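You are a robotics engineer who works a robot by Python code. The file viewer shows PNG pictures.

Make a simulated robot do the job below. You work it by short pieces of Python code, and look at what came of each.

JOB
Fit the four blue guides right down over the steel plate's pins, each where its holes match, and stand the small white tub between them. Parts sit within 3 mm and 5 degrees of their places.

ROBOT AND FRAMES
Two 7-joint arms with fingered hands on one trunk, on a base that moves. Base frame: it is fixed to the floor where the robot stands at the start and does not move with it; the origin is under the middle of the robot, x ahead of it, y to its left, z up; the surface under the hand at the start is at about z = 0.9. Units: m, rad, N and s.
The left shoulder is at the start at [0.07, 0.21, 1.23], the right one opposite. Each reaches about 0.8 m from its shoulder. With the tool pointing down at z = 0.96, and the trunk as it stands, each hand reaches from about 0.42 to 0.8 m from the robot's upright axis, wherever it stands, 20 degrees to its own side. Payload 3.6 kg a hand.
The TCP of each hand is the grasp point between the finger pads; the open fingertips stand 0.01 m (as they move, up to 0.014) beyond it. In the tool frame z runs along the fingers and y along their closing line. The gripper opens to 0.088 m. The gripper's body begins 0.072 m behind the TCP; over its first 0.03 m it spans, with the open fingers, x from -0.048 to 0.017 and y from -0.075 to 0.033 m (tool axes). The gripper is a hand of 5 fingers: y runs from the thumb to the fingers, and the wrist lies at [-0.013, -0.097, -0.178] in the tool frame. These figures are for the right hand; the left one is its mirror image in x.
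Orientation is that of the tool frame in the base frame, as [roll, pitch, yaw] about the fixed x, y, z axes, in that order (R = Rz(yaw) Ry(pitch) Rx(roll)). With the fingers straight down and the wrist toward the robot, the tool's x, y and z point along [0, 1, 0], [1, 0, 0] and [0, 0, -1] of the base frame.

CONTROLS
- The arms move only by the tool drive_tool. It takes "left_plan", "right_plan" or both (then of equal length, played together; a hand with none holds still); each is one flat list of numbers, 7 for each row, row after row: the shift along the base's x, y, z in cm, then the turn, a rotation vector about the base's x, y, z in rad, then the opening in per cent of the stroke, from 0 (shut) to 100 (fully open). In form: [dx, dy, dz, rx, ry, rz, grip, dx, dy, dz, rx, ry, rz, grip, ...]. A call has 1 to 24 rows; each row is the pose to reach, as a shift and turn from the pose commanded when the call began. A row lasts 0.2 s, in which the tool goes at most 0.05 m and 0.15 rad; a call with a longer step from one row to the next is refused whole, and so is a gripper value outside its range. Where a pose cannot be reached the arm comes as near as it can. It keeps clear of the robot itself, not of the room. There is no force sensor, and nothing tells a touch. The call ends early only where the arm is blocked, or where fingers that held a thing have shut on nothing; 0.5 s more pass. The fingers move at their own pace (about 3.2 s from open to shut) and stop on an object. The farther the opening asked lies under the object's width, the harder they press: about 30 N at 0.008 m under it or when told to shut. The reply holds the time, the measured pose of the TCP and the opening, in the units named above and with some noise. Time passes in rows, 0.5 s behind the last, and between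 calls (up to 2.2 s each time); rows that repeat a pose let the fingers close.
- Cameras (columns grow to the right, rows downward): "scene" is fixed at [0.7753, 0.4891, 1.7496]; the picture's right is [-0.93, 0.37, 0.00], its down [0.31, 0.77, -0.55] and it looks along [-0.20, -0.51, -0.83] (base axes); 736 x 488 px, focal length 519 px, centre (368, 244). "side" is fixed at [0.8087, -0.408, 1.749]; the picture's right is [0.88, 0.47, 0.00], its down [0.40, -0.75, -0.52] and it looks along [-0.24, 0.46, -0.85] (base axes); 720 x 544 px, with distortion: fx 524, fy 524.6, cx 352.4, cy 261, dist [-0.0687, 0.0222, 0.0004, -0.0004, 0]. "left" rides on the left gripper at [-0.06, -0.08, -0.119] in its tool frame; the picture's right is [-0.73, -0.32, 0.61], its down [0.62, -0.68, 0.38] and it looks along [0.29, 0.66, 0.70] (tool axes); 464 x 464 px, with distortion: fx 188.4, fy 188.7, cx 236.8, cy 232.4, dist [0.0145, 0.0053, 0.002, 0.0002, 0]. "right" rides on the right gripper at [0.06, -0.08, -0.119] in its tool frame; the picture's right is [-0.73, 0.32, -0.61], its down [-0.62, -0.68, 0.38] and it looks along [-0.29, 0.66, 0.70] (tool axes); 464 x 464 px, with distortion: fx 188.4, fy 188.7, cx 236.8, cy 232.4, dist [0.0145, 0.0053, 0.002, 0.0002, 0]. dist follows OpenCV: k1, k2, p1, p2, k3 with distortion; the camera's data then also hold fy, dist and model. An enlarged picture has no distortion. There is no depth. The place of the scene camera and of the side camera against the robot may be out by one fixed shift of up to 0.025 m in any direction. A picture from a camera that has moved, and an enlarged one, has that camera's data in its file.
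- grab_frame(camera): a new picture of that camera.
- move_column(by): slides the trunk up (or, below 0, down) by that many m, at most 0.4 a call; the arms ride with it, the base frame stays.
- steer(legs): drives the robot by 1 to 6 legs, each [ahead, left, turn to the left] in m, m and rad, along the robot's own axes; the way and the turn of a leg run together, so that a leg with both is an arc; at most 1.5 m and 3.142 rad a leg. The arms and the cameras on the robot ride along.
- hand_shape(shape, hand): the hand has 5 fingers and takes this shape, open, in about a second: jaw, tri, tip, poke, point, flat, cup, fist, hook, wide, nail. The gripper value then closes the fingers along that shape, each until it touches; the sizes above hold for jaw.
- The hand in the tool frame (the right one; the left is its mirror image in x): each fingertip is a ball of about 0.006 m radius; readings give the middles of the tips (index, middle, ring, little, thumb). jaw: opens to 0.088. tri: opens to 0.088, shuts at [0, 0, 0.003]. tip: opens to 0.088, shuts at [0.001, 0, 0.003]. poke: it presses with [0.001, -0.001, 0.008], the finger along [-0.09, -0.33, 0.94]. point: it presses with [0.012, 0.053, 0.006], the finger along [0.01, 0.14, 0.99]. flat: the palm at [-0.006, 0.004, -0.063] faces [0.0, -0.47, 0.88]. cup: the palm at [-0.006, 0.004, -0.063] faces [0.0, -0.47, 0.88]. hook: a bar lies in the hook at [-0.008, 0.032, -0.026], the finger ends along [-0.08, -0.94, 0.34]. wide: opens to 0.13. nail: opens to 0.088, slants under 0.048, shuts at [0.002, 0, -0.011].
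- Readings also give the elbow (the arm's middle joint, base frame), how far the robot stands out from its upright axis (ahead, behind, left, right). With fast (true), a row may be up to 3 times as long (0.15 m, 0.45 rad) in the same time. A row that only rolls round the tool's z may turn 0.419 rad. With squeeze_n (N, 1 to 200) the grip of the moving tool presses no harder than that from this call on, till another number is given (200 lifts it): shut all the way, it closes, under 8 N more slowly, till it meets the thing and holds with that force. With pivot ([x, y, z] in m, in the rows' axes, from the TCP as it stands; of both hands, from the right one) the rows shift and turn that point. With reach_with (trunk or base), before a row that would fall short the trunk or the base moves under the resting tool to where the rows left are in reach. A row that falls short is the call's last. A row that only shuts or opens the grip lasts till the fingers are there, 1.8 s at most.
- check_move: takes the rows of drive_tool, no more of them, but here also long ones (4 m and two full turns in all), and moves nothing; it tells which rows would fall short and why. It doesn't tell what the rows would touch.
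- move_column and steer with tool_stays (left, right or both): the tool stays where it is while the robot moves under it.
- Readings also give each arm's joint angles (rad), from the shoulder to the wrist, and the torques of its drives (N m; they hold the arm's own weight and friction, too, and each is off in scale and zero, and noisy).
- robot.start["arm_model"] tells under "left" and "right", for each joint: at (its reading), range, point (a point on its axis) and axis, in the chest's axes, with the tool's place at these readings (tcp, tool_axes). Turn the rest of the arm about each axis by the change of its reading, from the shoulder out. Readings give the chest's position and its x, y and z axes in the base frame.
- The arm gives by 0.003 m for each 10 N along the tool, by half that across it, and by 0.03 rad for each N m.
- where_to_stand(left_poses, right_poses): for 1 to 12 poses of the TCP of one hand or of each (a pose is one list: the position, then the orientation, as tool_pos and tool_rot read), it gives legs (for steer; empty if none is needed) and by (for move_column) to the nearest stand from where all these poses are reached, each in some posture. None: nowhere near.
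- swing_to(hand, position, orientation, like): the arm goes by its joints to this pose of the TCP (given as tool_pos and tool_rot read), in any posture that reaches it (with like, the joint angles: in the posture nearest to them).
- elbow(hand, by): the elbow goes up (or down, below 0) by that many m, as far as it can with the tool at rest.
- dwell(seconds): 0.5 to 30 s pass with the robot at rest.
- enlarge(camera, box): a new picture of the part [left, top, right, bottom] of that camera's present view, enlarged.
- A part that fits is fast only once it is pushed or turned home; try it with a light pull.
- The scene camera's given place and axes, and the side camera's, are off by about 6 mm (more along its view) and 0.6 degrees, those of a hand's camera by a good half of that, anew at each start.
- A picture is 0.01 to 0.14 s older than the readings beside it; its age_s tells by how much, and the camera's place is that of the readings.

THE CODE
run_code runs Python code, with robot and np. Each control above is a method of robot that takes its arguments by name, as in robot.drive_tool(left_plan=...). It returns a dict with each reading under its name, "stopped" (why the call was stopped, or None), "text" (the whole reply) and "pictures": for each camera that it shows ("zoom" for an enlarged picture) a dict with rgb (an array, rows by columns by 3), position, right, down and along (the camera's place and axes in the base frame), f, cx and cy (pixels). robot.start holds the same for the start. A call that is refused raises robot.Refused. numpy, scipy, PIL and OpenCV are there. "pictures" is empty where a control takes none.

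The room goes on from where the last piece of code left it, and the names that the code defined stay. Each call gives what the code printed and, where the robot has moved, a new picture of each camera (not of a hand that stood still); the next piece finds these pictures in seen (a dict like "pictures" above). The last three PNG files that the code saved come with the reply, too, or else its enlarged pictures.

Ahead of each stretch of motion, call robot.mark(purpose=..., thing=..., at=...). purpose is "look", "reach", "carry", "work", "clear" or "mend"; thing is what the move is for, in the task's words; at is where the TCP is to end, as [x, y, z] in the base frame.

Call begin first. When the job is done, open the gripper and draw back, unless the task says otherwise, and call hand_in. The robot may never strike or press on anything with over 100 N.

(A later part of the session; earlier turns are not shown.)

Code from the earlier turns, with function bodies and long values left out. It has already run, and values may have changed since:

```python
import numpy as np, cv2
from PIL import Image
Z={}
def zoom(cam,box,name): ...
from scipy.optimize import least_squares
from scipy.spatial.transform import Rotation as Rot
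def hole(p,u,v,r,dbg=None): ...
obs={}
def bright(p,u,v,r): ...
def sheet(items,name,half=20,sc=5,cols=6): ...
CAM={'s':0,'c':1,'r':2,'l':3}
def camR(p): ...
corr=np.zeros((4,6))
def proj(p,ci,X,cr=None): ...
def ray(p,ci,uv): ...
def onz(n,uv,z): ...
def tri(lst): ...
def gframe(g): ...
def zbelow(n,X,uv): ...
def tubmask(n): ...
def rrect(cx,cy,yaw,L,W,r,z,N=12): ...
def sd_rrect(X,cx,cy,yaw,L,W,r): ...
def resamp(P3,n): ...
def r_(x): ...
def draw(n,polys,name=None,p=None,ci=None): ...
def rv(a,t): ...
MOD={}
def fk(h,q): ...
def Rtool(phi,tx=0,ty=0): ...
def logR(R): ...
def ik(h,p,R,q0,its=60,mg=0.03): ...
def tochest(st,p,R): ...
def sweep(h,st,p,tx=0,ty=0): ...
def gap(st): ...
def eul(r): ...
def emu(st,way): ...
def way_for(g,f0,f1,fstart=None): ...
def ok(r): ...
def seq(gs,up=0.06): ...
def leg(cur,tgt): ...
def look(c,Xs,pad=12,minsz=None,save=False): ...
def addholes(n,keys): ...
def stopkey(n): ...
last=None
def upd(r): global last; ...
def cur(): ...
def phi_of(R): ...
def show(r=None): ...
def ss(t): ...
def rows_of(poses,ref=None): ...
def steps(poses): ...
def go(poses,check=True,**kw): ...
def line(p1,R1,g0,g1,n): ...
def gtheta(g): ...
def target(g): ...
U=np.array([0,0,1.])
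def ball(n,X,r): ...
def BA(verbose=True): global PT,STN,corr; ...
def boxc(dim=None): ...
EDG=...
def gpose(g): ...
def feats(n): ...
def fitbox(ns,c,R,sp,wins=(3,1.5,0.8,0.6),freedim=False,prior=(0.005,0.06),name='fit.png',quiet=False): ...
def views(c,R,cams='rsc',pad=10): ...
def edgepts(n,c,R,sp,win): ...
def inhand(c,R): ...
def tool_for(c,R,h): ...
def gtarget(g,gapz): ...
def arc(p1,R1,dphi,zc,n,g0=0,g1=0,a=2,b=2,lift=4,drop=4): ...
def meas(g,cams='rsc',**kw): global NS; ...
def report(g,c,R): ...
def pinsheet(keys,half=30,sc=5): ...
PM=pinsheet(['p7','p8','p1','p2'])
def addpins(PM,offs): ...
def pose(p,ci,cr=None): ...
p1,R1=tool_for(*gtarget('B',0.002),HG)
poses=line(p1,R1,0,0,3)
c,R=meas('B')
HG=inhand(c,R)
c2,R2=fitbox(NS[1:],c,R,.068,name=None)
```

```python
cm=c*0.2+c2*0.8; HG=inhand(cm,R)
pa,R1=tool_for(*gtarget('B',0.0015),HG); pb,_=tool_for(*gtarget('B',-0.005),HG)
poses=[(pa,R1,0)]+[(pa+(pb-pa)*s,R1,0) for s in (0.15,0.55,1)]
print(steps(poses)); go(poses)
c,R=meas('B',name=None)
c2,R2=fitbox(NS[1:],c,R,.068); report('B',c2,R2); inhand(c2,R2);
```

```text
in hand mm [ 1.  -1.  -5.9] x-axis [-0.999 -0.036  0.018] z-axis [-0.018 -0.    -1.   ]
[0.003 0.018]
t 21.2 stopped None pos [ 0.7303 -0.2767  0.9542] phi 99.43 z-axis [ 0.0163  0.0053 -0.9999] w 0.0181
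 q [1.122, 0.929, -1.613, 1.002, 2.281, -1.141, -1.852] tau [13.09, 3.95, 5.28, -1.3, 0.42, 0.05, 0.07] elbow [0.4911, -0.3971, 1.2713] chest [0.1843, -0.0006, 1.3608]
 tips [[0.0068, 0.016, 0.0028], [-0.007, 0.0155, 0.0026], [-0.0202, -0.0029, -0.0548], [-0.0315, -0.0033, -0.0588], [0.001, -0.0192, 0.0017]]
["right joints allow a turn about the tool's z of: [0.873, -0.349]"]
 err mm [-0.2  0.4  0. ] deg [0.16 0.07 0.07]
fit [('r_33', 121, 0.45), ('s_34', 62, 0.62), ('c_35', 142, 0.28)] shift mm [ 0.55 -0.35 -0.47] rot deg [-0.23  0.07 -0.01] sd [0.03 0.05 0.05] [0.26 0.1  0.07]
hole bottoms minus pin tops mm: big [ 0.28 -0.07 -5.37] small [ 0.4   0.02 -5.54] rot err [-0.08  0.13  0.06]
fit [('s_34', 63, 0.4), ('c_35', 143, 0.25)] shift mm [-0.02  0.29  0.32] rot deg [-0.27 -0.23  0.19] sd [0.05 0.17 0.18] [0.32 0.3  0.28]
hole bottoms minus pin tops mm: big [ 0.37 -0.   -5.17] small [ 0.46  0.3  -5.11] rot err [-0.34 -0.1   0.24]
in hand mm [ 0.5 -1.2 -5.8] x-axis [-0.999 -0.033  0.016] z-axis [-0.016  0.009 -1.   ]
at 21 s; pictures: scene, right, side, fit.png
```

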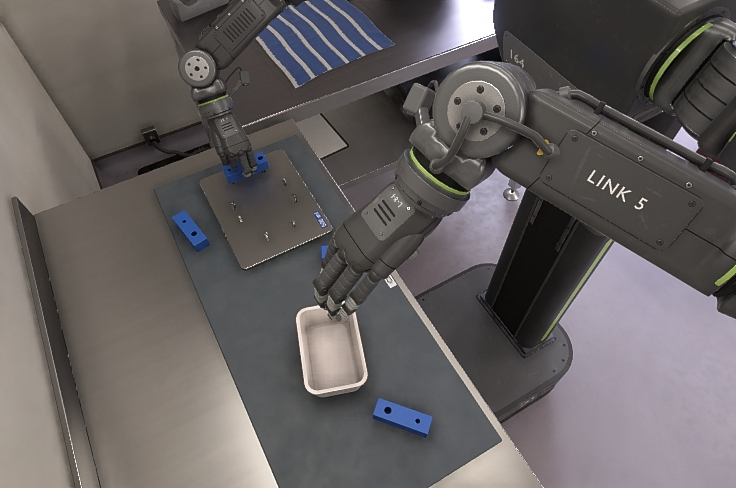

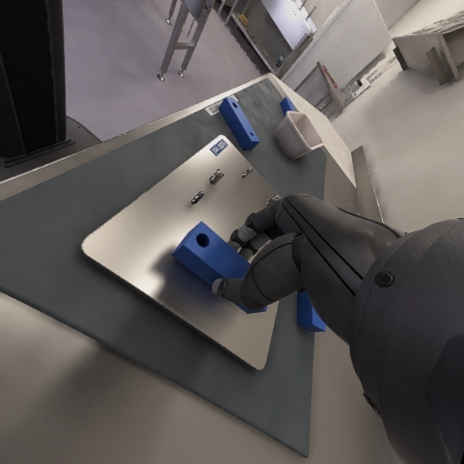

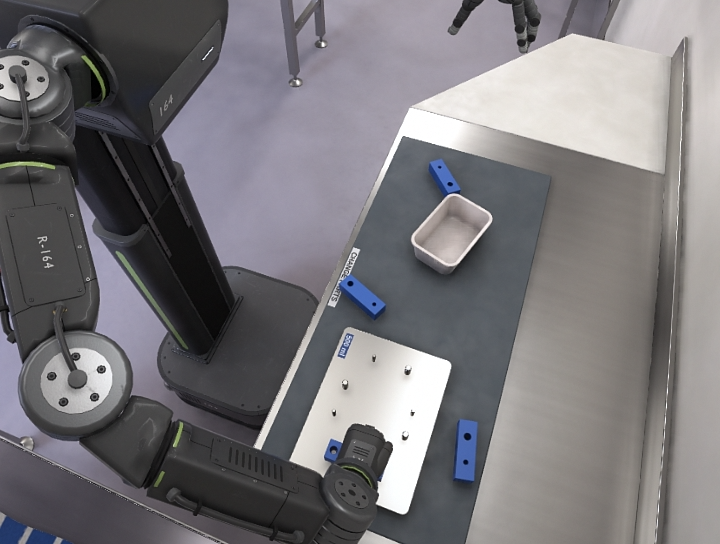

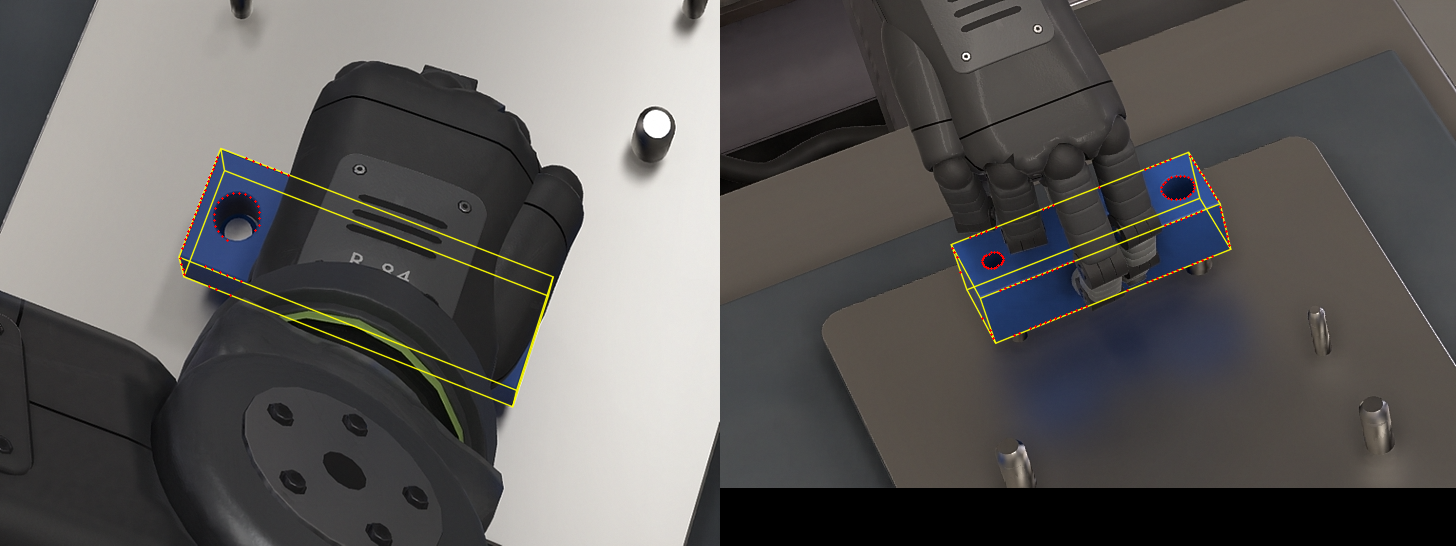

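```python
p0,R0=cur(); p1=p0+[-0.0003,-0.0001,-0.019]
robot.mark(purpose='work',thing='blue guide (68 mm hole spacing)',at=[float(x) for x in p1])
go(line(p1,R0,0,0,5))
c,R=meas('B',name=None)
c2,R2=fitbox(NS[1:],c,R,.068); report('B',c2,R2); inhand(c2,R2); print(c2)
```

```text
t 22.6 stopped None pos [ 0.7305 -0.2768  0.9373] phi 99.43 z-axis [ 0.0193  0.0058 -0.9998] w 0.0182
 q [1.082, 0.888, -1.597, 0.93, 2.29, -1.141, -1.895] tau [10.06, 3.3, 3.58, -0.76, 0.05, 0.24, -0.04] elbow [0.4994, -0.3926, 1.2581] chest [0.1825, -0.0007, 1.3593]
 tips [[0.0068, 0.016, 0.0028], [-0.007, 0.0155, 0.0026], [-0.0202, -0.0029, -0.0548], [-0.0315, -0.0033, -0.0588], [0.001, -0.0192, 0.0017]]
["right joints allow a turn about the tool's z of: [0.873, -0.349]"]
 err mm [0.5 0.  2.1] deg [ 0.03 -0.17  0.  ]
fit [('r_36', 98, 0.68), ('s_37', 73, 0.54), ('c_38', 59, 0.79)] shift mm [-0.22  0.87 -0.75] rot deg [-1.12  1.9   1.36] sd [0.04 0.07 0.1 ] [0.29 0.16 0.1 ]
hole bottoms minus pin tops mm: big [ -0.88  -0.12 -21.49] small [ -1.02   1.56 -23.76] rot err [-0.93  1.8   1.44]
fit [('s_37', 62, 0.3), ('c_38', 104, 0.26)] shift mm [ 0.16 -0.79  1.2 ] rot deg [ 0.65 -1.75 -1.35] sd [0.05 0.17 0.2 ] [0.33 0.33 0.29]
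hole bottoms minus pin tops mm: big [ -0.12   0.16 -21.38] small [  0.     0.28 -21.49] rot err [-0.28  0.05  0.08]
in hand mm [ 1.1 -1.  -6.4] x-axis [-0.999 -0.036  0.021] z-axis [-0.022  0.007 -1.   ]
[ 0.72948696 -0.27795333  0.94367265]
at 23 s; pictures: scene, right, side, fit.png
```

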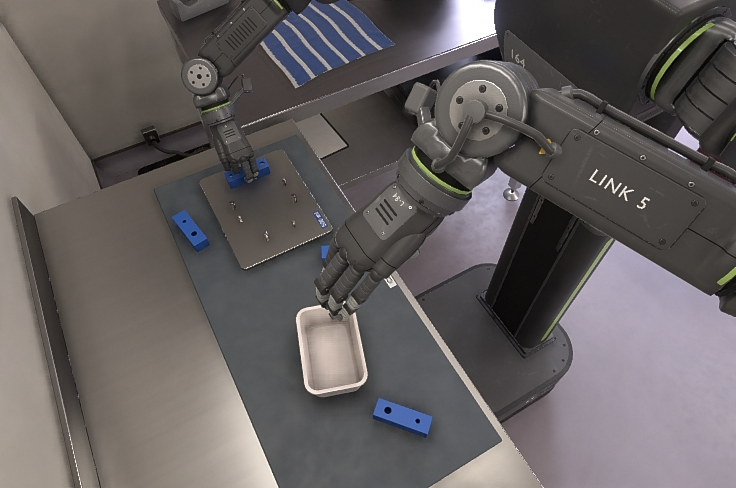

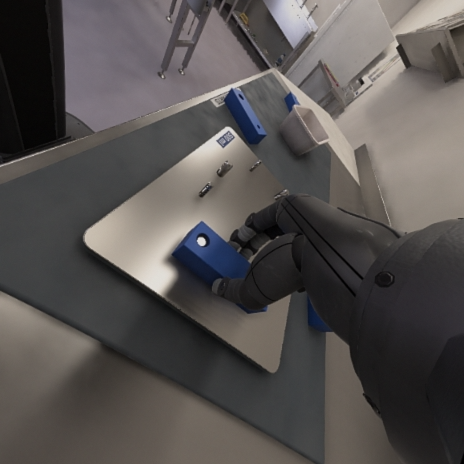

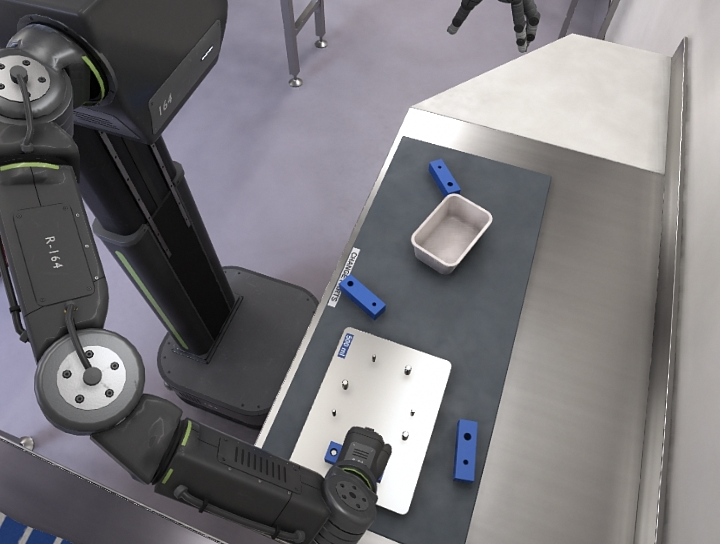

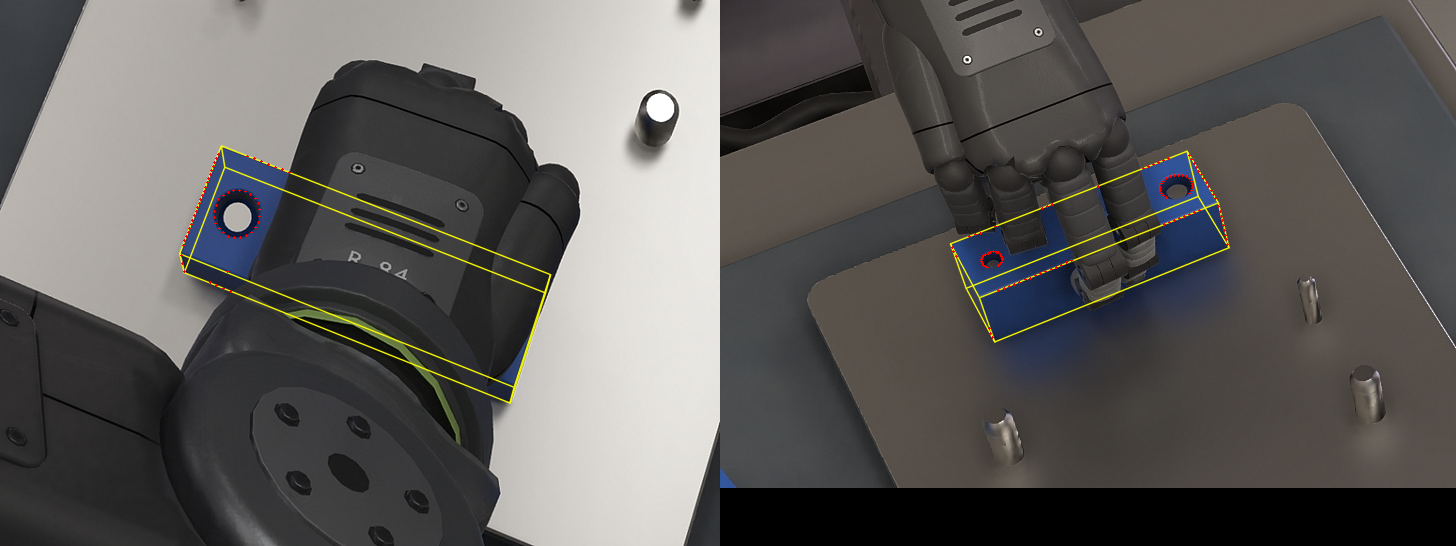

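```python
print('label corners',tri([('s_p1',(118,103)),('c_p',(619,305))]),tri([('s_p1',(164,119)),('c_p',(619,305))]),tri([('s_p1',(118,103)),('c_p',(651,294))]),tri([('s_g12',(149,412)),('c_p',(670,391))]),tri([('s_g12',(112,399)),('c_p',(703,378))]))
cA=gframe('A')[0]; fA=gtheta('A')+90; print(cA,fA)
p0,R0=cur()
tA,thA=target('A')
w=[(p0+.05*U,R0,55),(cA+.06*U,Rtool(fA),55),(cA-.006*U,Rtool(fA),55),(cA+.06*U,Rtool(fA),55),((cA+tA)/2+.06*U,Rtool(-5),55),(tA+.05*U,Rtool(thA+86),55),(tA-.006*U,Rtool(thA+86),55)]
chk=robot.check_move(right_plan=rows_of(w)); print(chk['text'])
if ok(chk):
    robot.mark(purpose='clear',thing='blue guide (68 mm hole spacing)',at=[float(x) for x in p0+0.05*U])
    upd(robot.drive_tool(right_plan=[0,0,0,0,0,0,50])); show()
    p1=cA+0.035*U
    robot.mark(purpose='reach',thing='blue guide (58 mm hole spacing)',at=[float(x) for x in cA-0.006*U])
    poses=arc(p1,Rtool(fA),fA-phi_of(R0),0.995,13,g0=52,g1=55,a=2,b=1); print(steps(poses)); go(poses)
    c,R=gpose('A'); NS=views(c,R); c,R=fitbox(NS,c,R,.058)
```

```text
label corners (array([ 0.62947395, -0.14140345,  0.92014672]), [0.006, 0.006]) (array([ 0.63585898, -0.13977274,  0.92063613]), [0.0002, 0.0002]) (array([ 0.62291153, -0.14111481,  0.91943214]), [0.0002, 0.0002]) (array([ 0.63072517, -0.09541299,  0.92050609]), [0.0, 0.0]) (array([ 0.61753715, -0.09681502,  0.91995469]), [0.0, 0.0])
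[ 0.60887227 -0.02422705  0.93278597] 73.30666732497014
right hand would fall short: row 6, 7 (row 6: joint 3, 6 at its end (1 is at the shoulder); short by 0.022 m and 1.466 rad; another posture of the arm reaches the last pose; with reach_with the robot looks for a place from which the rows are in reach)
right fingertips at the last pose, as now bent (base frame): [[0.716, -0.131, 0.929], [0.702, -0.131, 0.929], [0.687, -0.114, 0.987], [0.677, -0.114, 0.991], [0.708, -0.097, 0.93]]
at 23 s; pictures: scene, side
```

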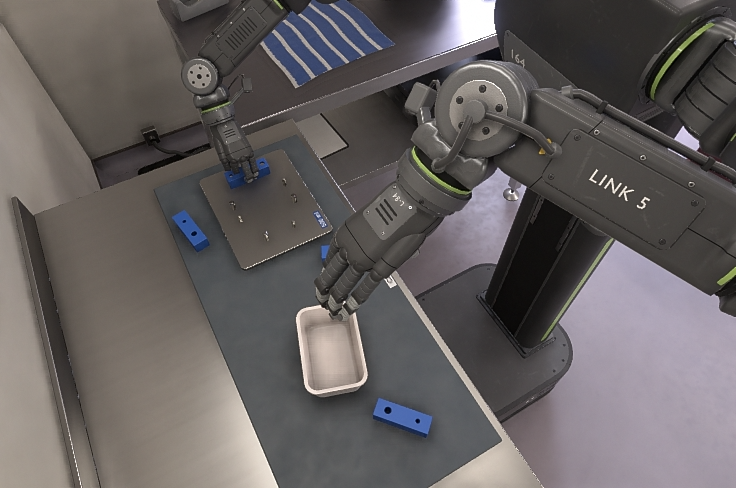

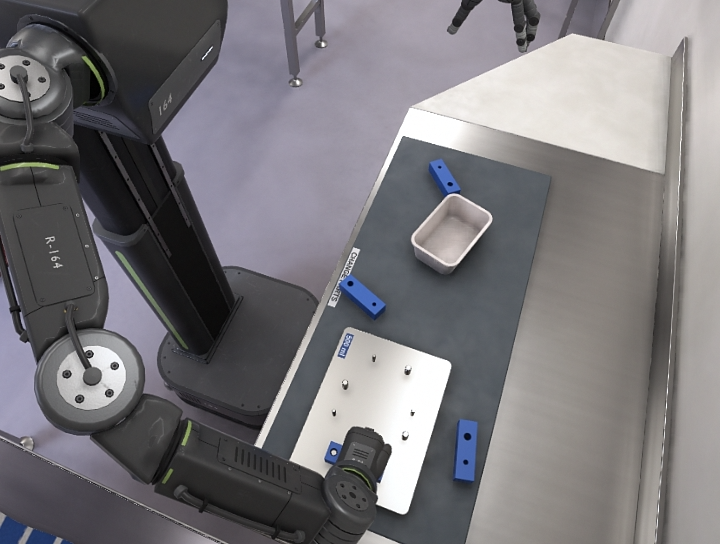

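```python
def short(r):
    t=r['text']; return 'OK' if ok(r) else t[t.find('(')+1:t.find('rad;')].replace('(1 is at the shoulder)','')
p0,R0=cur(); fT=thA+86
pre=[(p0+.05*U,R0,55),(cA+.06*U,Rtool(fA),55),(cA-.006*U,Rtool(fA),55),(cA+.05*U,Rtool(fA),55)]
for zc_ in (0.985,1.01):
  for mids in ([(0.25,.25),(.5,.5),(.75,.75)],[(0.5,.2),(.9,.5),(1,.75)],[(0.1,.25),(.2,.5),(.5,.8)],[(0.8,.1),(1,.4),(1,.75)],[(0.0,.3),(0,.6),(.3,.9)]):
    w=pre+[(np.r_[(cA+(tA-cA)*a)[:2],zc_],Rtool(fA+(fT-fA)*b),55) for a,b in mids]+[(np.r_[tA[:2],zc_],Rtool(fT),55),(tA-.006*U,Rtool(fT),55)]
    print(zc_,mids,short(robot.check_move(right_plan=rows_of(w))))
def chestT(): return np.array(last['chest position']),np.array(last['chest axes']).T
def allsol(p,R,N=150):
    cp,cR=chestT(); rg=MOD['right'][1]; rs=np.random.RandomState(0); out=[]
    for i in range(N):
        q,e=ik('right',cR.T@(p-cp),cR.T@R,rs.uniform(rg[:,0],rg[:,1]),80,0.01)
        if e<1e-3: out.append(np.r_[q,cp+cR@fk('right',q)[2][3]])
    out=np.array(out); out=out[np.lexsort((out[:,2],np.sign(out[:,5])))]; return out
np.set_printoptions(linewidth=160,suppress=True)
for nm,p,f in (('A',cA,fA),('mid',(cA+tA)/2+.05*U,-5),('At',tA,fT),('At up',tA+.045*U,fT)):
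    o=allsol(p,Rtool(f)); print(nm); print(o[::max(1,len(o)//10)].round(2))
```

```text
0.985 [(0.25, 0.25), (0.5, 0.5), (0.75, 0.75)] row 8: joint 3 at its end ; short by 0.022 m and 3.648 
0.985 [(0.5, 0.2), (0.9, 0.5), (1, 0.75)] row 8: joint 3, 6 at its end ; short by 0.002 m and 1.728 
0.985 [(0.1, 0.25), (0.2, 0.5), (0.5, 0.8)] row 8: joint 3, 6 at its end ; short by 0.019 m and 1.466 
0.985 [(0.8, 0.1), (1, 0.4), (1, 0.75)] row 8: joint 3, 6 at its end ; short by 0.002 m and 1.728 
0.985 [(0.0, 0.3), (0, 0.6), (0.3, 0.9)] row 8: joint 3 at its end ; short by 0.056 m and 3.543 
1.01 [(0.25, 0.25), (0.5, 0.5), (0.75, 0.75)] row 8: joint 3, 6 at its end ; short by 0.012 m and 1.606 
1.01 [(0.5, 0.2), (0.9, 0.5), (1, 0.75)] row 8: joint 3, 6 at its end ; short by 0.001 m and 1.763 
1.01 [(0.1, 0.25), (0.2, 0.5), (0.5, 0.8)] row 8: joint 3, 6 at its end ; short by 0.02 m and 1.466 
1.01 [(0.8, 0.1), (1, 0.4), (1, 0.75)] row 8: joint 3, 6 at its end ; short by 0.002 m and 1.763 
1.01 [(0.0, 0.3), (0, 0.6), (0.3, 0.9)] row 8: joint 3, 6 at its end ; short by 0.024 m and 1.449 
A
[[ 1.62  0.49 -2.56  1.84 -0.19 -0.2   1.74  0.57 -0.29  1.35]
 [ 1.44  0.66 -2.28  1.84  0.66 -0.26  0.69  0.55 -0.33  1.31]
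 [ 1.28  0.74 -2.04  1.84  0.89 -0.38  0.33  0.53 -0.35  1.28]
 [ 0.85  0.8  -1.49  1.84  1.   -0.65 -0.06  0.48 -0.37  1.21]
 [ 0.36  0.64 -0.84  1.84  0.92 -0.99 -0.39  0.41 -0.35  1.12]
 [ 0.18  0.45 -0.54  1.84  0.82 -1.19 -0.57  0.37 -0.31  1.09]
 [ 0.07  0.22 -0.29  1.84  0.69 -1.37 -0.78  0.34 -0.25  1.06]
 [ 1.54  0.57 -2.43  1.84 -2.85  0.21 -1.98  0.56 -0.31  1.33]
 [ 1.17  0.77 -1.9   1.84 -2.19  0.45 -2.95  0.52 -0.36  1.26]
 [ 1.12  0.78 -1.84  1.84 -2.18  0.48 -2.99  0.51 -0.37  1.25]
 [ 0.3   0.59 -0.74  1.84 -2.25  1.05  2.7   0.4  -0.34  1.11]]
mid
[[ 1.72  0.44 -2.47  2.03  0.58 -1.11  2.3   0.58 -0.27  1.38]
 [ 1.47  0.63 -2.15  2.03  0.51 -1.26  2.03  0.56 -0.32  1.32]
 [ 1.15  0.73 -1.76  2.03  0.41 -1.39  1.77  0.52 -0.35  1.25]
 [ 1.11  0.74 -1.7   2.03  0.4  -1.4   1.73  0.52 -0.35  1.25]
 [-0.01 -0.22 -0.13  2.03 -0.4  -1.4   0.22  0.29 -0.12  1.06]
 [-0.03 -0.37 -0.04  2.03 -0.46 -1.34  0.08  0.28 -0.09  1.07]
 [-0.03 -0.37 -0.04  2.03 -0.46 -1.34  0.08  0.28 -0.08  1.07]
 [-0.03 -0.39 -0.02  2.03 -0.47 -1.33  0.06  0.28 -0.08  1.08]
 [ 1.11  0.74 -1.7   2.03 -2.74  1.4  -1.41  0.52 -0.35  1.25]
 [-0.01 -0.22 -0.14  2.03  2.74  1.4  -2.91  0.29 -0.13  1.06]
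 [-0.01 -0.23 -0.13  2.03  2.74  1.4  -2.92  0.29 -0.12  1.06]]
At
[[ 1.6   0.11 -2.55  1.3   1.67 -1.25  2.82  0.58 -0.17  1.34]
 [ 1.5   0.23 -2.34  1.3   1.47 -1.4   2.82  0.58 -0.21  1.32]
 [ 1.5   0.23 -2.34  1.3   1.47 -1.4   2.82  0.58 -0.21  1.32]
 [ 1.5   0.23 -2.34  1.3   1.47 -1.4   2.82  0.58 -0.21  1.32]
 [ 1.5   0.23 -2.34  1.3   1.47 -1.4   2.82  0.58 -0.21  1.32]
 [ 1.5   0.23 -2.34  1.3   1.47 -1.4   2.82  0.58 -0.21  1.32]
 [ 1.6   0.11 -2.56  1.3  -1.48  1.25 -0.32  0.58 -0.17  1.34]
 [ 1.58  0.14 -2.51  1.3  -1.52  1.28 -0.32  0.58 -0.18  1.34]
 [ 1.54  0.19 -2.41  1.3  -1.6   1.35 -0.32  0.58 -0.2   1.33]
 [ 1.5   0.23 -2.34  1.3  -1.67  1.4  -0.32  0.58 -0.21  1.32]
 [ 1.5   0.23 -2.34  1.3  -1.67  1.4  -0.32  0.58 -0.21  1.32]]
At up
[[ 1.73  0.13 -2.56  1.42  1.71 -1.27  2.82  0.58 -0.18  1.38]
 [ 1.65  0.23 -2.39  1.42  1.57 -1.4   2.83  0.59 -0.21  1.36]
 [ 1.65  0.23 -2.39  1.42  1.57 -1.4   2.83  0.59 -0.21  1.36]
 [ 1.65  0.23 -2.39  1.42  1.57 -1.4   2.83  0.59 -0.21  1.36]
 [ 1.65  0.23 -2.39  1.42  1.57 -1.4   2.83  0.59 -0.21  1.36]
 [ 1.65  0.23 -2.39  1.42  1.57 -1.4   2.83  0.59 -0.21  1.36]
 [ 1.73  0.13 -2.56  1.42 -1.43  1.27 -0.32  0.58 -0.18  1.38]
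 [ 1.72  0.15 -2.53  1.42 -1.45  1.29 -0.32  0.58 -0.19  1.38]
 [ 1.69  0.18 -2.48  1.42 -1.5   1.34 -0.31  0.59 -0.19  1.37]
 [ 1.65  0.23 -2.4   1.42 -1.57  1.4  -0.31  0.59 -0.21  1.36]
 [ 1.65  0.23 -2.39  1.42 -1.58  1.4  -0.31  0.59 -0.21  1.36]]
at 23 s; pictures: scene, side
```

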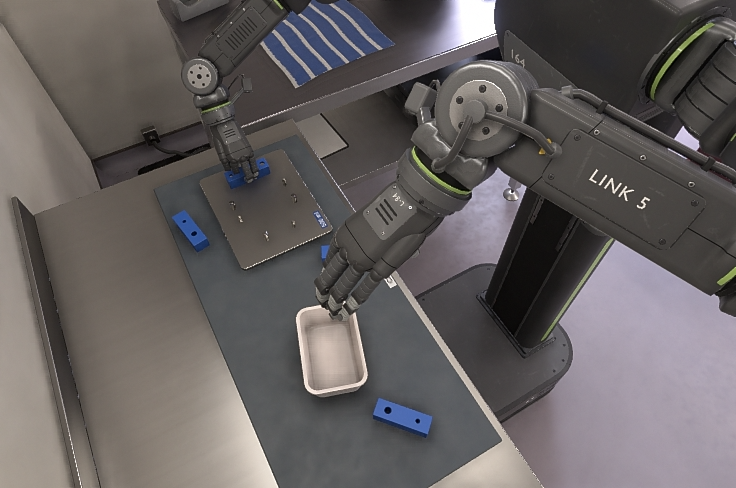

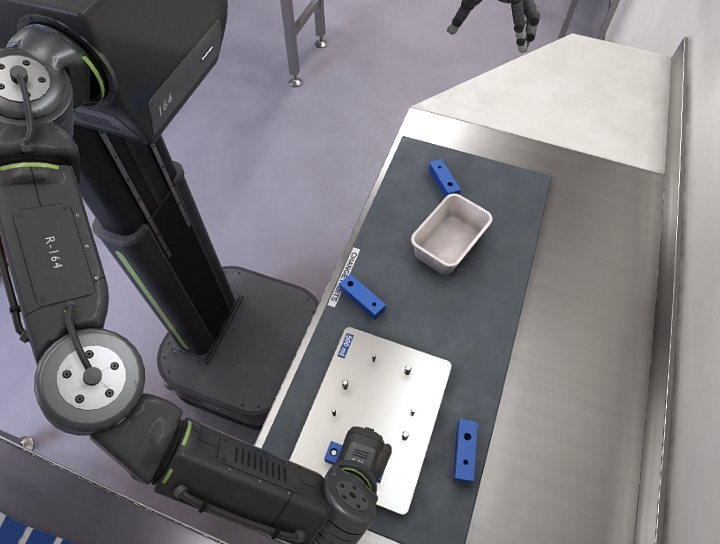

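```python
def rows_of(poses,ref=None):
    p0,R0=ref or cur(); rows=[]; prev=np.zeros(3)
    for p,R,g in poses:
        w=logR(R@R0.T); a=np.linalg.norm(w)
        if a>1e-6:
            w2=w*(a-2*np.pi)/a
            if np.linalg.norm(w2-prev)<np.linalg.norm(w-prev): w=w2
        prev=w; rows+=list((np.array(p)-p0)*100)+list(w)+[g]
    return [float(x) for x in rows]
for fT in (-78,-83,-87,-92):
  for mids in ([(0.25,.25),(.5,.5),(.75,.75)],[(0.5,.2),(.9,.5),(1,.75)]):
    zc_=0.985
    w=pre+[(np.r_[(cA+(tA-cA)*a)[:2],zc_],Rtool(fA+(fT-fA)*b),55) for a,b in mids]+[(np.r_[tA[:2],0.965],Rtool(fT),55),(tA-.006*U,Rtool(fT),55)]
    print(fT,mids,short(robot.check_move(right_plan=rows_of(w))))
```

```text
-78 [(0.25, 0.25), (0.5, 0.5), (0.75, 0.75)] OK
-78 [(0.5, 0.2), (0.9, 0.5), (1, 0.75)] OK
-83 [(0.25, 0.25), (0.5, 0.5), (0.75, 0.75)] OK
-83 [(0.5, 0.2), (0.9, 0.5), (1, 0.75)] OK
-87 [(0.25, 0.25), (0.5, 0.5), (0.75, 0.75)] OK
-87 [(0.5, 0.2), (0.9, 0.5), (1, 0.75)] OK
-92 [(0.25, 0.25), (0.5, 0.5), (0.75, 0.75)] OK
-92 [(0.5, 0.2), (0.9, 0.5), (1, 0.75)] OK
at 23 s; pictures: scene, side
```

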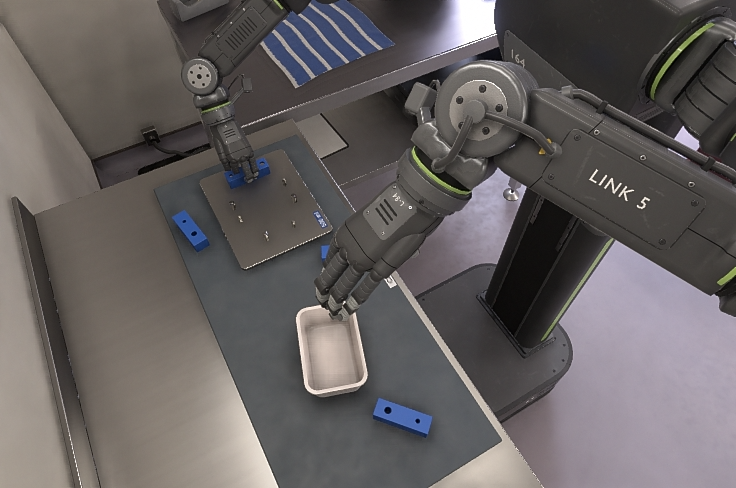

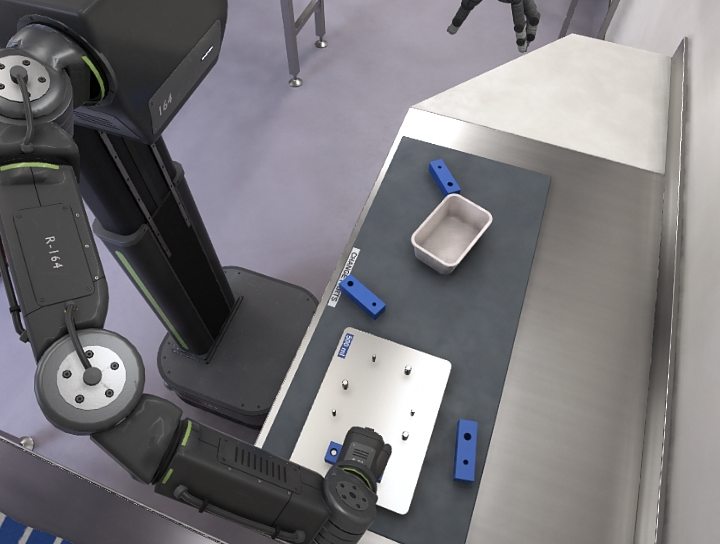

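```python
p0,R0=cur()
robot.mark(purpose='clear',thing='blue guide (68 mm hole spacing)',at=[float(x) for x in p0+0.05*U])
upd(robot.drive_tool(right_plan=[0,0,0,0,0,0,50])); show()
p1=cA+0.035*U
robot.mark(purpose='reach',thing='blue guide (58 mm hole spacing)',at=[float(x) for x in cA-0.006*U])
if last['right_gripper_width']>0.036:
    poses=arc(p1,Rtool(fA),fA-phi_of(R0),0.995,13,g0=55,g1=55,a=2,b=1); print(steps(poses)); go(poses)
    c,R=gpose('A'); NS=views(c,R); c,R=fitbox(NS,c,R,.058)
```

```text
t 24.3 stopped None pos [ 0.7304 -0.2771  0.9338] phi 99.43 z-axis [ 0.0183  0.0057 -0.9998] w 0.0437
 q [1.079, 0.887, -1.597, 0.927, 2.29, -1.14, -1.897] tau [12.77, 4.79, 4.94, -0.84, 0.39, 0.05, 0.05] elbow [0.4966, -0.3871, 1.2561] chest [0.1841, -0.0012, 1.3591]
 tips [[0.0069, 0.027, 0.0044], [-0.0065, 0.0277, 0.0035], [-0.021, -0.0058, -0.0467], [-0.0307, -0.007, -0.0519], [0.0001, -0.0289, 0.0029]]
[0.037 0.061]
t 27.8 stopped None pos [ 0.6096 -0.023   0.9692] phi 73.35 z-axis [-0.0027  0.0014 -1.    ] w 0.0475
 q [1.23, 0.822, -1.88, 1.943, 0.981, -0.518, 0.209] tau [11.13, 2.29, 5.66, 0.8, -0.14, 0.73, 0.02] elbow [0.5172, -0.3726, 1.2774] chest [0.1827, -0.0012, 1.3614]
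 tips [[0.0075, 0.0305, 0.0038], [-0.0059, 0.0303, 0.0028], [-0.021, -0.0058, -0.0467], [-0.0307, -0.007, -0.0519], [0.0004, -0.03, 0.0027]]
["right joints allow a turn about the tool's z of: [1.047, -0.175]"]
 err mm [0.7 1.2 1.4] deg [0.08 0.15 0.04]
fit [('r_39', 130, 0.51), ('s_40', 148, 0.42), ('c_41', 18, 0.27)] shift mm [ 0.21 -1.1   1.65] rot deg [-0.06 -0.32  0.26] sd [0.04 0.1  0.18] [0.21 0.2  0.11]
at 28 s; pictures: scene, right, side, fit.png
```

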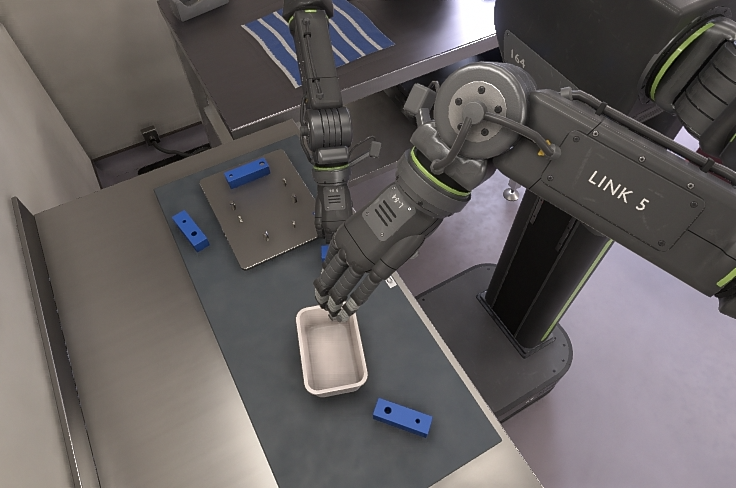

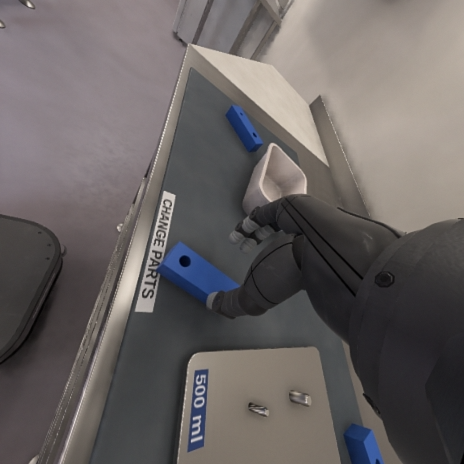

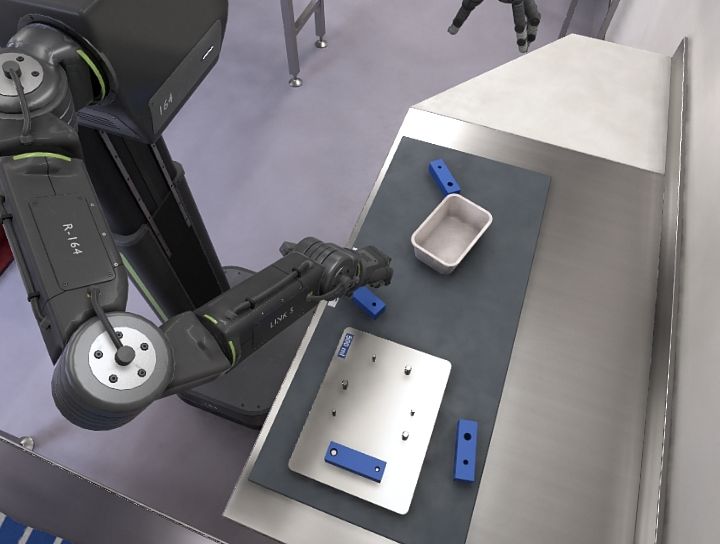

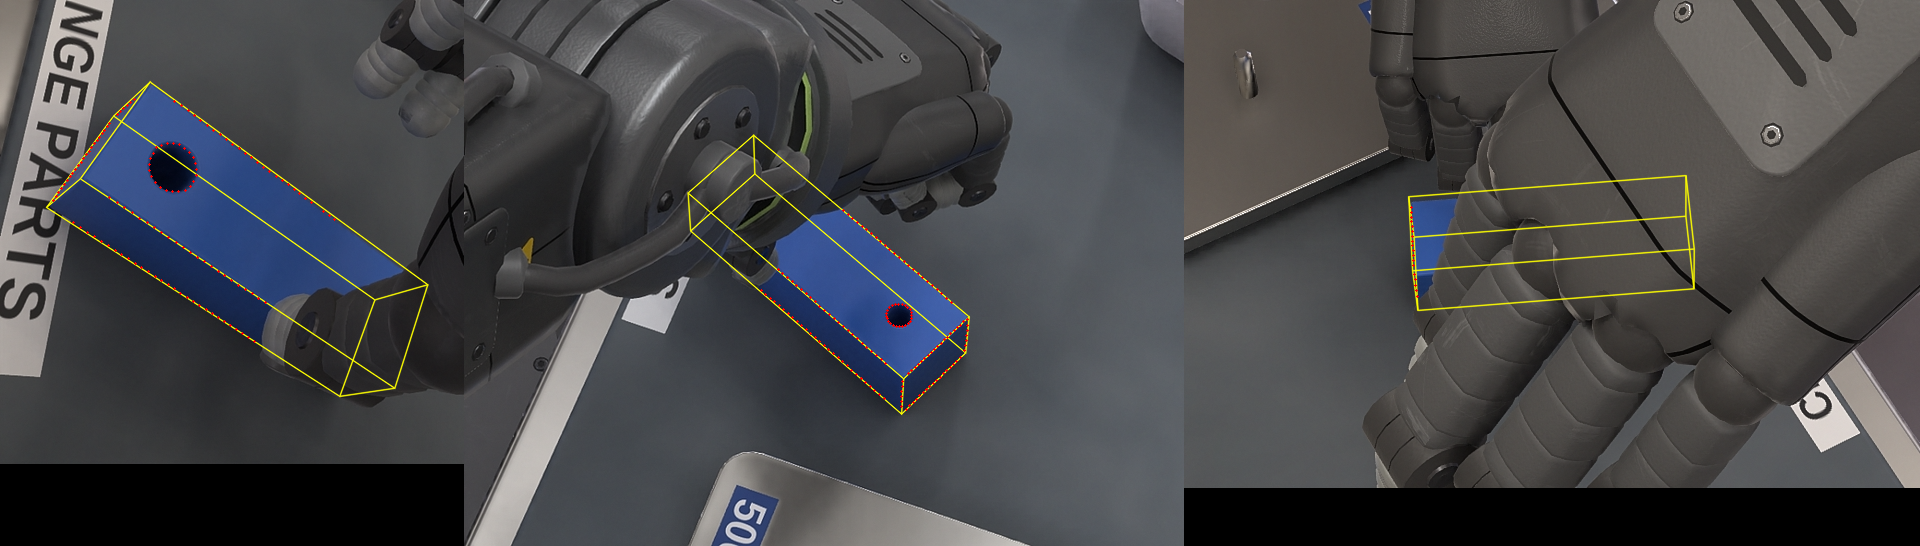

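```python
def fitbox(ns,c,R,sp,wins=(3,2,1.2,0.8,0.6),prior=(0.005,0.06),name='fit.png',nuis=(0.0006,0.0012)):
    c0,R0=c.copy(),R.copy(); x=np.zeros(6+6+2+len(ns))
    keys=[stopkey(n) for n in ns if n[0]=='r']; base={k:STN.get(k,np.zeros(6)).copy() for k in keys}
    def setn(x):
        for k in keys: STN[k]=base[k]+x[6:12]
    for win in wins:
        setn(x); E={n:edgepts(n,c,R,sp,win) for n in ns}
        def res(x,split=False):
            setn(x)
            cc=c0+x[:3]; RR=Rot.from_rotvec(x[3:6]).as_matrix()@R0; V=boxc(); r=[]; hr=np.array((.00562,.00363))+x[12:14]
            for j,n in enumerate(ns):
                if not E[n]: r.append(np.zeros(0)); continue
                X=np.array([V[k[1]]*(1-k[3])+V[k[2]]*k[3] if k[0]=='e' else [k[2]+hr[k[1]]*np.cos(k[3]),hr[k[1]]*np.sin(k[3]),0] for k,_,_,_ in E[n]])
                u=proj(Z[n],CAM[n[0]],cc+X@RR.T)
                bias=np.array([x[14+j]*(e[0][0]=='e' and e[3]==1) for e in E[n]])
                r.append((((u-[e[1] for e in E[n]])*[e[2] for e in E[n]]).sum(1)+bias*1000)*[e[3] for e in E[n]])
            if split: return r
            r=np.concatenate(r); r=np.sign(r)*np.sqrt(2*.36*(np.sqrt(1+r*r/.36)-1))
            return np.concatenate([r,x[:3]/prior[0],x[3:6]/prior[1],x[6:9]/nuis[0],x[9:12]/nuis[1],x[12:14]/2e-4,x[14:]/2e-4])
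        s=least_squares(res,x,x_scale=1e-3); x=s.x
        c=c0+x[:3]; R=Rot.from_rotvec(x[3:6]).as_matrix()@R0
    rs=res(x,True); sd=np.sqrt(np.diag(np.linalg.inv(s.jac.T@s.jac)))
    print('fit',[(n,len(r),round(float(np.sqrt(np.mean(r**2))),2) if len(r) else 0) for n,r in zip(ns,rs)],'shift mm',(x[:3]*1000).round(2),'rot deg',np.degrees(x[3:6]).round(2),'sd',(sd[:3]*1000).round(2),np.degrees(sd[3:6]).round(2),'handcam',(x[6:12]*1000).round(1))
    if name:
        ims=[]
        for n in ns:
            im=Z[n]['rgb'].copy(); V=proj(Z[n],CAM[n[0]],c+boxc()@R.T)
            for a,b,_,_ in EDG: cv2.line(im,tuple(np.round(V[a]*16).astype(int)),tuple(np.round(V[b]*16).astype(int)),(255,255,0),1,cv2.LINE_AA,4)
            for e in E[n]: cv2.circle(im,tuple(np.round(e[1]).astype(int)),1,(255,0,0),-1)
            ims.append(np.pad(im,((0,546-im.shape[0]),(0,0),(0,0))))
        Image.fromarray(np.hstack(ims)).save(name)
    setn(0*x)
    return c,R
c,R=gtarget('B',-0.0215); c,R=fitbox(views(c,R,'sc'),c,R,.068,name=None); report('B',c,R)
p1=cA-0.006*U+Rtool(fA)[:,1]*0.001
poses=line(p1,Rtool(fA),55,55,4); poses.append((poses[-1][0],poses[-1][1],0))
go(poses,squeeze_n=25)
c,R=gpose('A'); NS=views(c,R); c,R=fitbox(NS,c,R,.058); HG=inhand(c,R)
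```

```text
fit [('s_42', 171, 0.23), ('c_43', 147, 0.25)] shift mm [-0.04  0.39  0.13] rot deg [-0.42 -0.09  0.12] sd [0.03 0.03 0.06] [0.17 0.12 0.05] handcam [-0.  0. -0. -0.  0. -0.]
hole bottoms minus pin tops mm: big [ -0.06   0.13 -21.39] small [  0.06   0.29 -21.35] rot err [-0.42 -0.09  0.12]
t 31.0 stopped None pos [ 0.6076 -0.0237  0.9258] phi 73.35 z-axis [-0.0027  0.0014 -1.    ] w 0.0172
 q [1.136, 0.777, -1.883, 1.833, 0.923, -0.449, 0.197] tau [11.99, 1.46, 5.67, 1.43, -0.06, 0.72, 0.09] elbow [0.5146, -0.3618, 1.2518] chest [0.1828, -0.0011, 1.3614]
 tips [[0.0088, 0.0152, 0.004], [-0.0073, 0.0162, 0.0024], [-0.0209, -0.006, -0.0521], [-0.0308, -0.006, -0.0568], [0.0003, -0.0178, 0.0019]]
["right joints allow a turn about the tool's z of: [1.222, -0.175]"]
 err mm [-1.6 -0.4 -1. ] deg [0.08 0.15 0.04]
fit [('r_44', 132, 0.27), ('s_45', 109, 0.36), ('c_46', 14, 0.35)] shift mm [ 0.08 -1.14  0.14] rot deg [-0.61  0.31  2.33] sd [0.07 0.17 0.34] [0.2  0.15 0.12] handcam [ 0.1  0.7 -1.4 -0.9  0.2  0.3]
in hand mm [-1.7 -1.2 -7.1] x-axis [-0.999  0.04  -0.001] z-axis [ 0.001  0.012 -1.   ]
at 31 s; pictures: scene, right, side, fit.png
```

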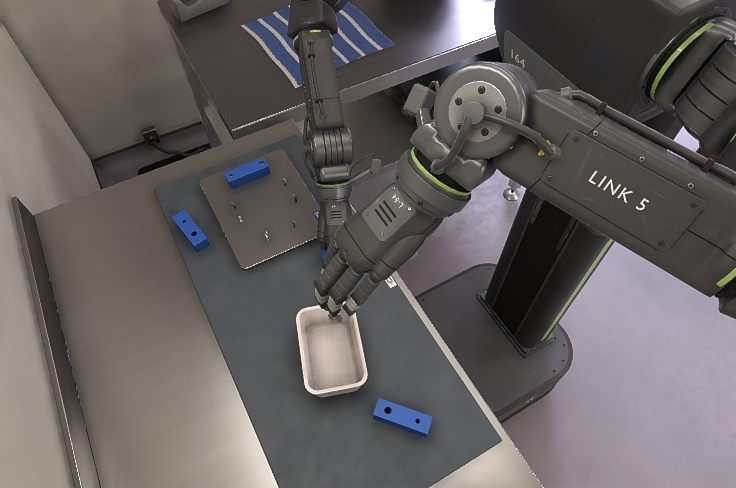

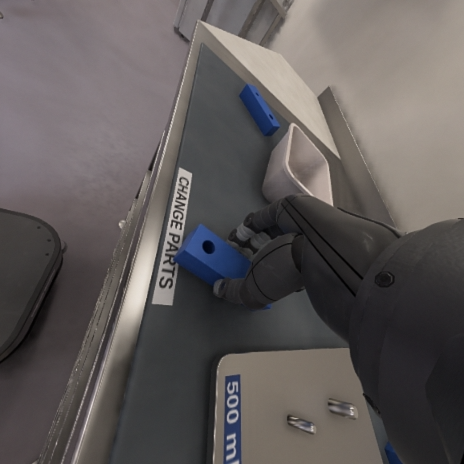

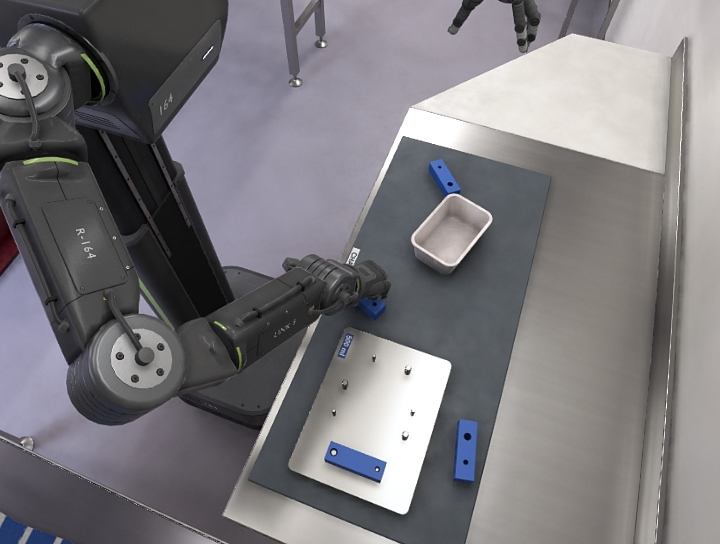

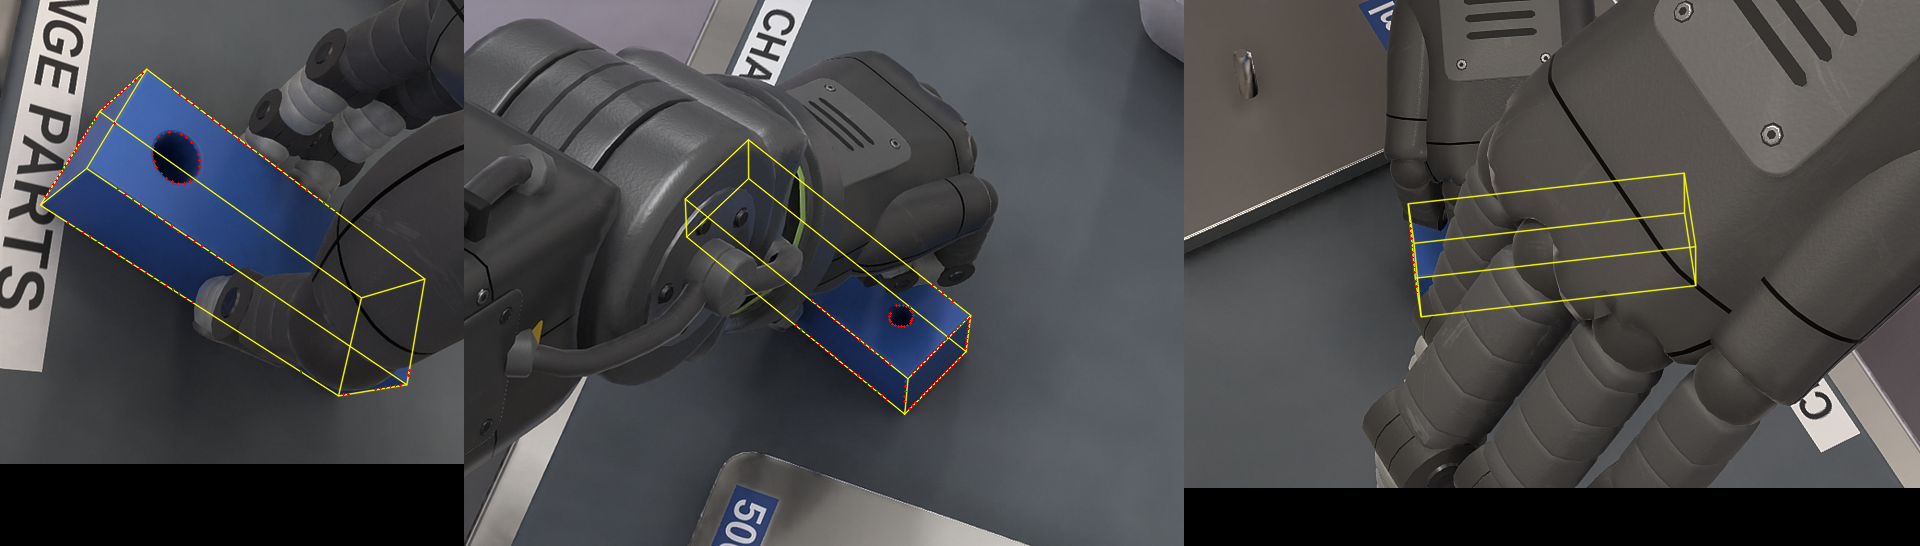

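```python
def tr(t,e=0.25):
    t=np.clip(t,0,1); v=1/(1-e)
    return v*t*t/(2*e) if t<e else (1-v*(1-t)**2/(2*e) if t>1-e else v*(t-e/2))
def arc(p1,R1,dphi,zc,n,g0=0,g1=0,a=2,b=2,lift=4,drop=4,e=0.25,start=None):
    p0,R0=start or cur(); Rz=rv(U,np.radians(dphi)); w=logR(R1@(Rz@R0).T); out=[]
    for i in range(1,n+1):
        s=tr((i-a)/(n-a-b),e)
        z=p0[2]+(zc-p0[2])*ss(i/lift)+(p1[2]-zc)*ss((i-(n-drop))/drop)
        out.append((np.r_[(p0+(p1-p0)*s)[:2],z],Rot.from_rotvec(w*s).as_matrix()@rv(U,np.radians(dphi)*s)@R0,g0+(g1-g0)*s))
    return out
def settle(h): return (h[0]+[0.0018,-0.0002,0.0003],rv(U,np.radians(3.5))@h[1])
HG=settle(HG); print(HG[1][:,0])
p1,R1=tool_for(*gtarget('A',0.007),HG)
poses=arc(p1,R1,-154,0.985,24,a=1,b=0,e=0.18)
robot.mark(purpose='carry',thing='blue guide (58 mm hole spacing)',at=[float(p1[0]),float(p1[1]),float(p1[2]-0.029)])
print(steps(poses),p1,phi_of(R1))
if go(poses): c,R=meas('A'); HG=inhand(c,R)
```

```text
[-0.99977426 -0.02123569 -0.0006881 ]
[0.021 0.143] [ 0.70903524 -0.11734915  0.96529217] -81.5425961817707
t 36.3 stopped None pos [ 0.7092 -0.1167  0.9657] phi -81.52 z-axis [-0.0027 -0.0091 -1.    ] w 0.0161
 q [1.6, 0.246, -2.382, 1.442, 1.461, -1.389, 2.812] tau [14.99, -0.08, 4.58, -2.12, -0.14, -0.3, 0.03] elbow [0.5846, -0.2096, 1.3464] chest [0.1838, 0.0011, 1.3587]
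 tips [[0.0097, 0.0145, 0.0035], [-0.0046, 0.0154, 0.0024], [-0.0211, -0.0047, -0.0558], [-0.0307, -0.0051, -0.0587], [-0.0009, -0.019, 0.0022]]
["right joints allow a turn about the tool's z of: [0.698, -2.269]"]
 err mm [0.2 0.6 0.4] deg [0.18 0.28 0.02]
fit [('r_47', 135, 0.34), ('s_48', 109, 0.5), ('c_49', 96, 0.61)] shift mm [-1.72 -0.43  0.35] rot deg [-0.46 -1.51  8.9 ] sd [0.04 0.06 0.09] [0.19 0.13 0.09] handcam [ 1.7 -0.4 -0.5  0.9  0.5 -0.7]
hole bottoms minus pin tops mm: big [-1.89  4.54  8.33] small [-0.12 -4.31  7.19] rot err [-0.3  -1.21  8.92]
in hand mm [-1.7 -1.2 -7.2] x-axis [-0.991  0.134  0.025] z-axis [-0.025  0.002 -1.   ]
at 36 s; pictures: scene, right, side, fit.png
```

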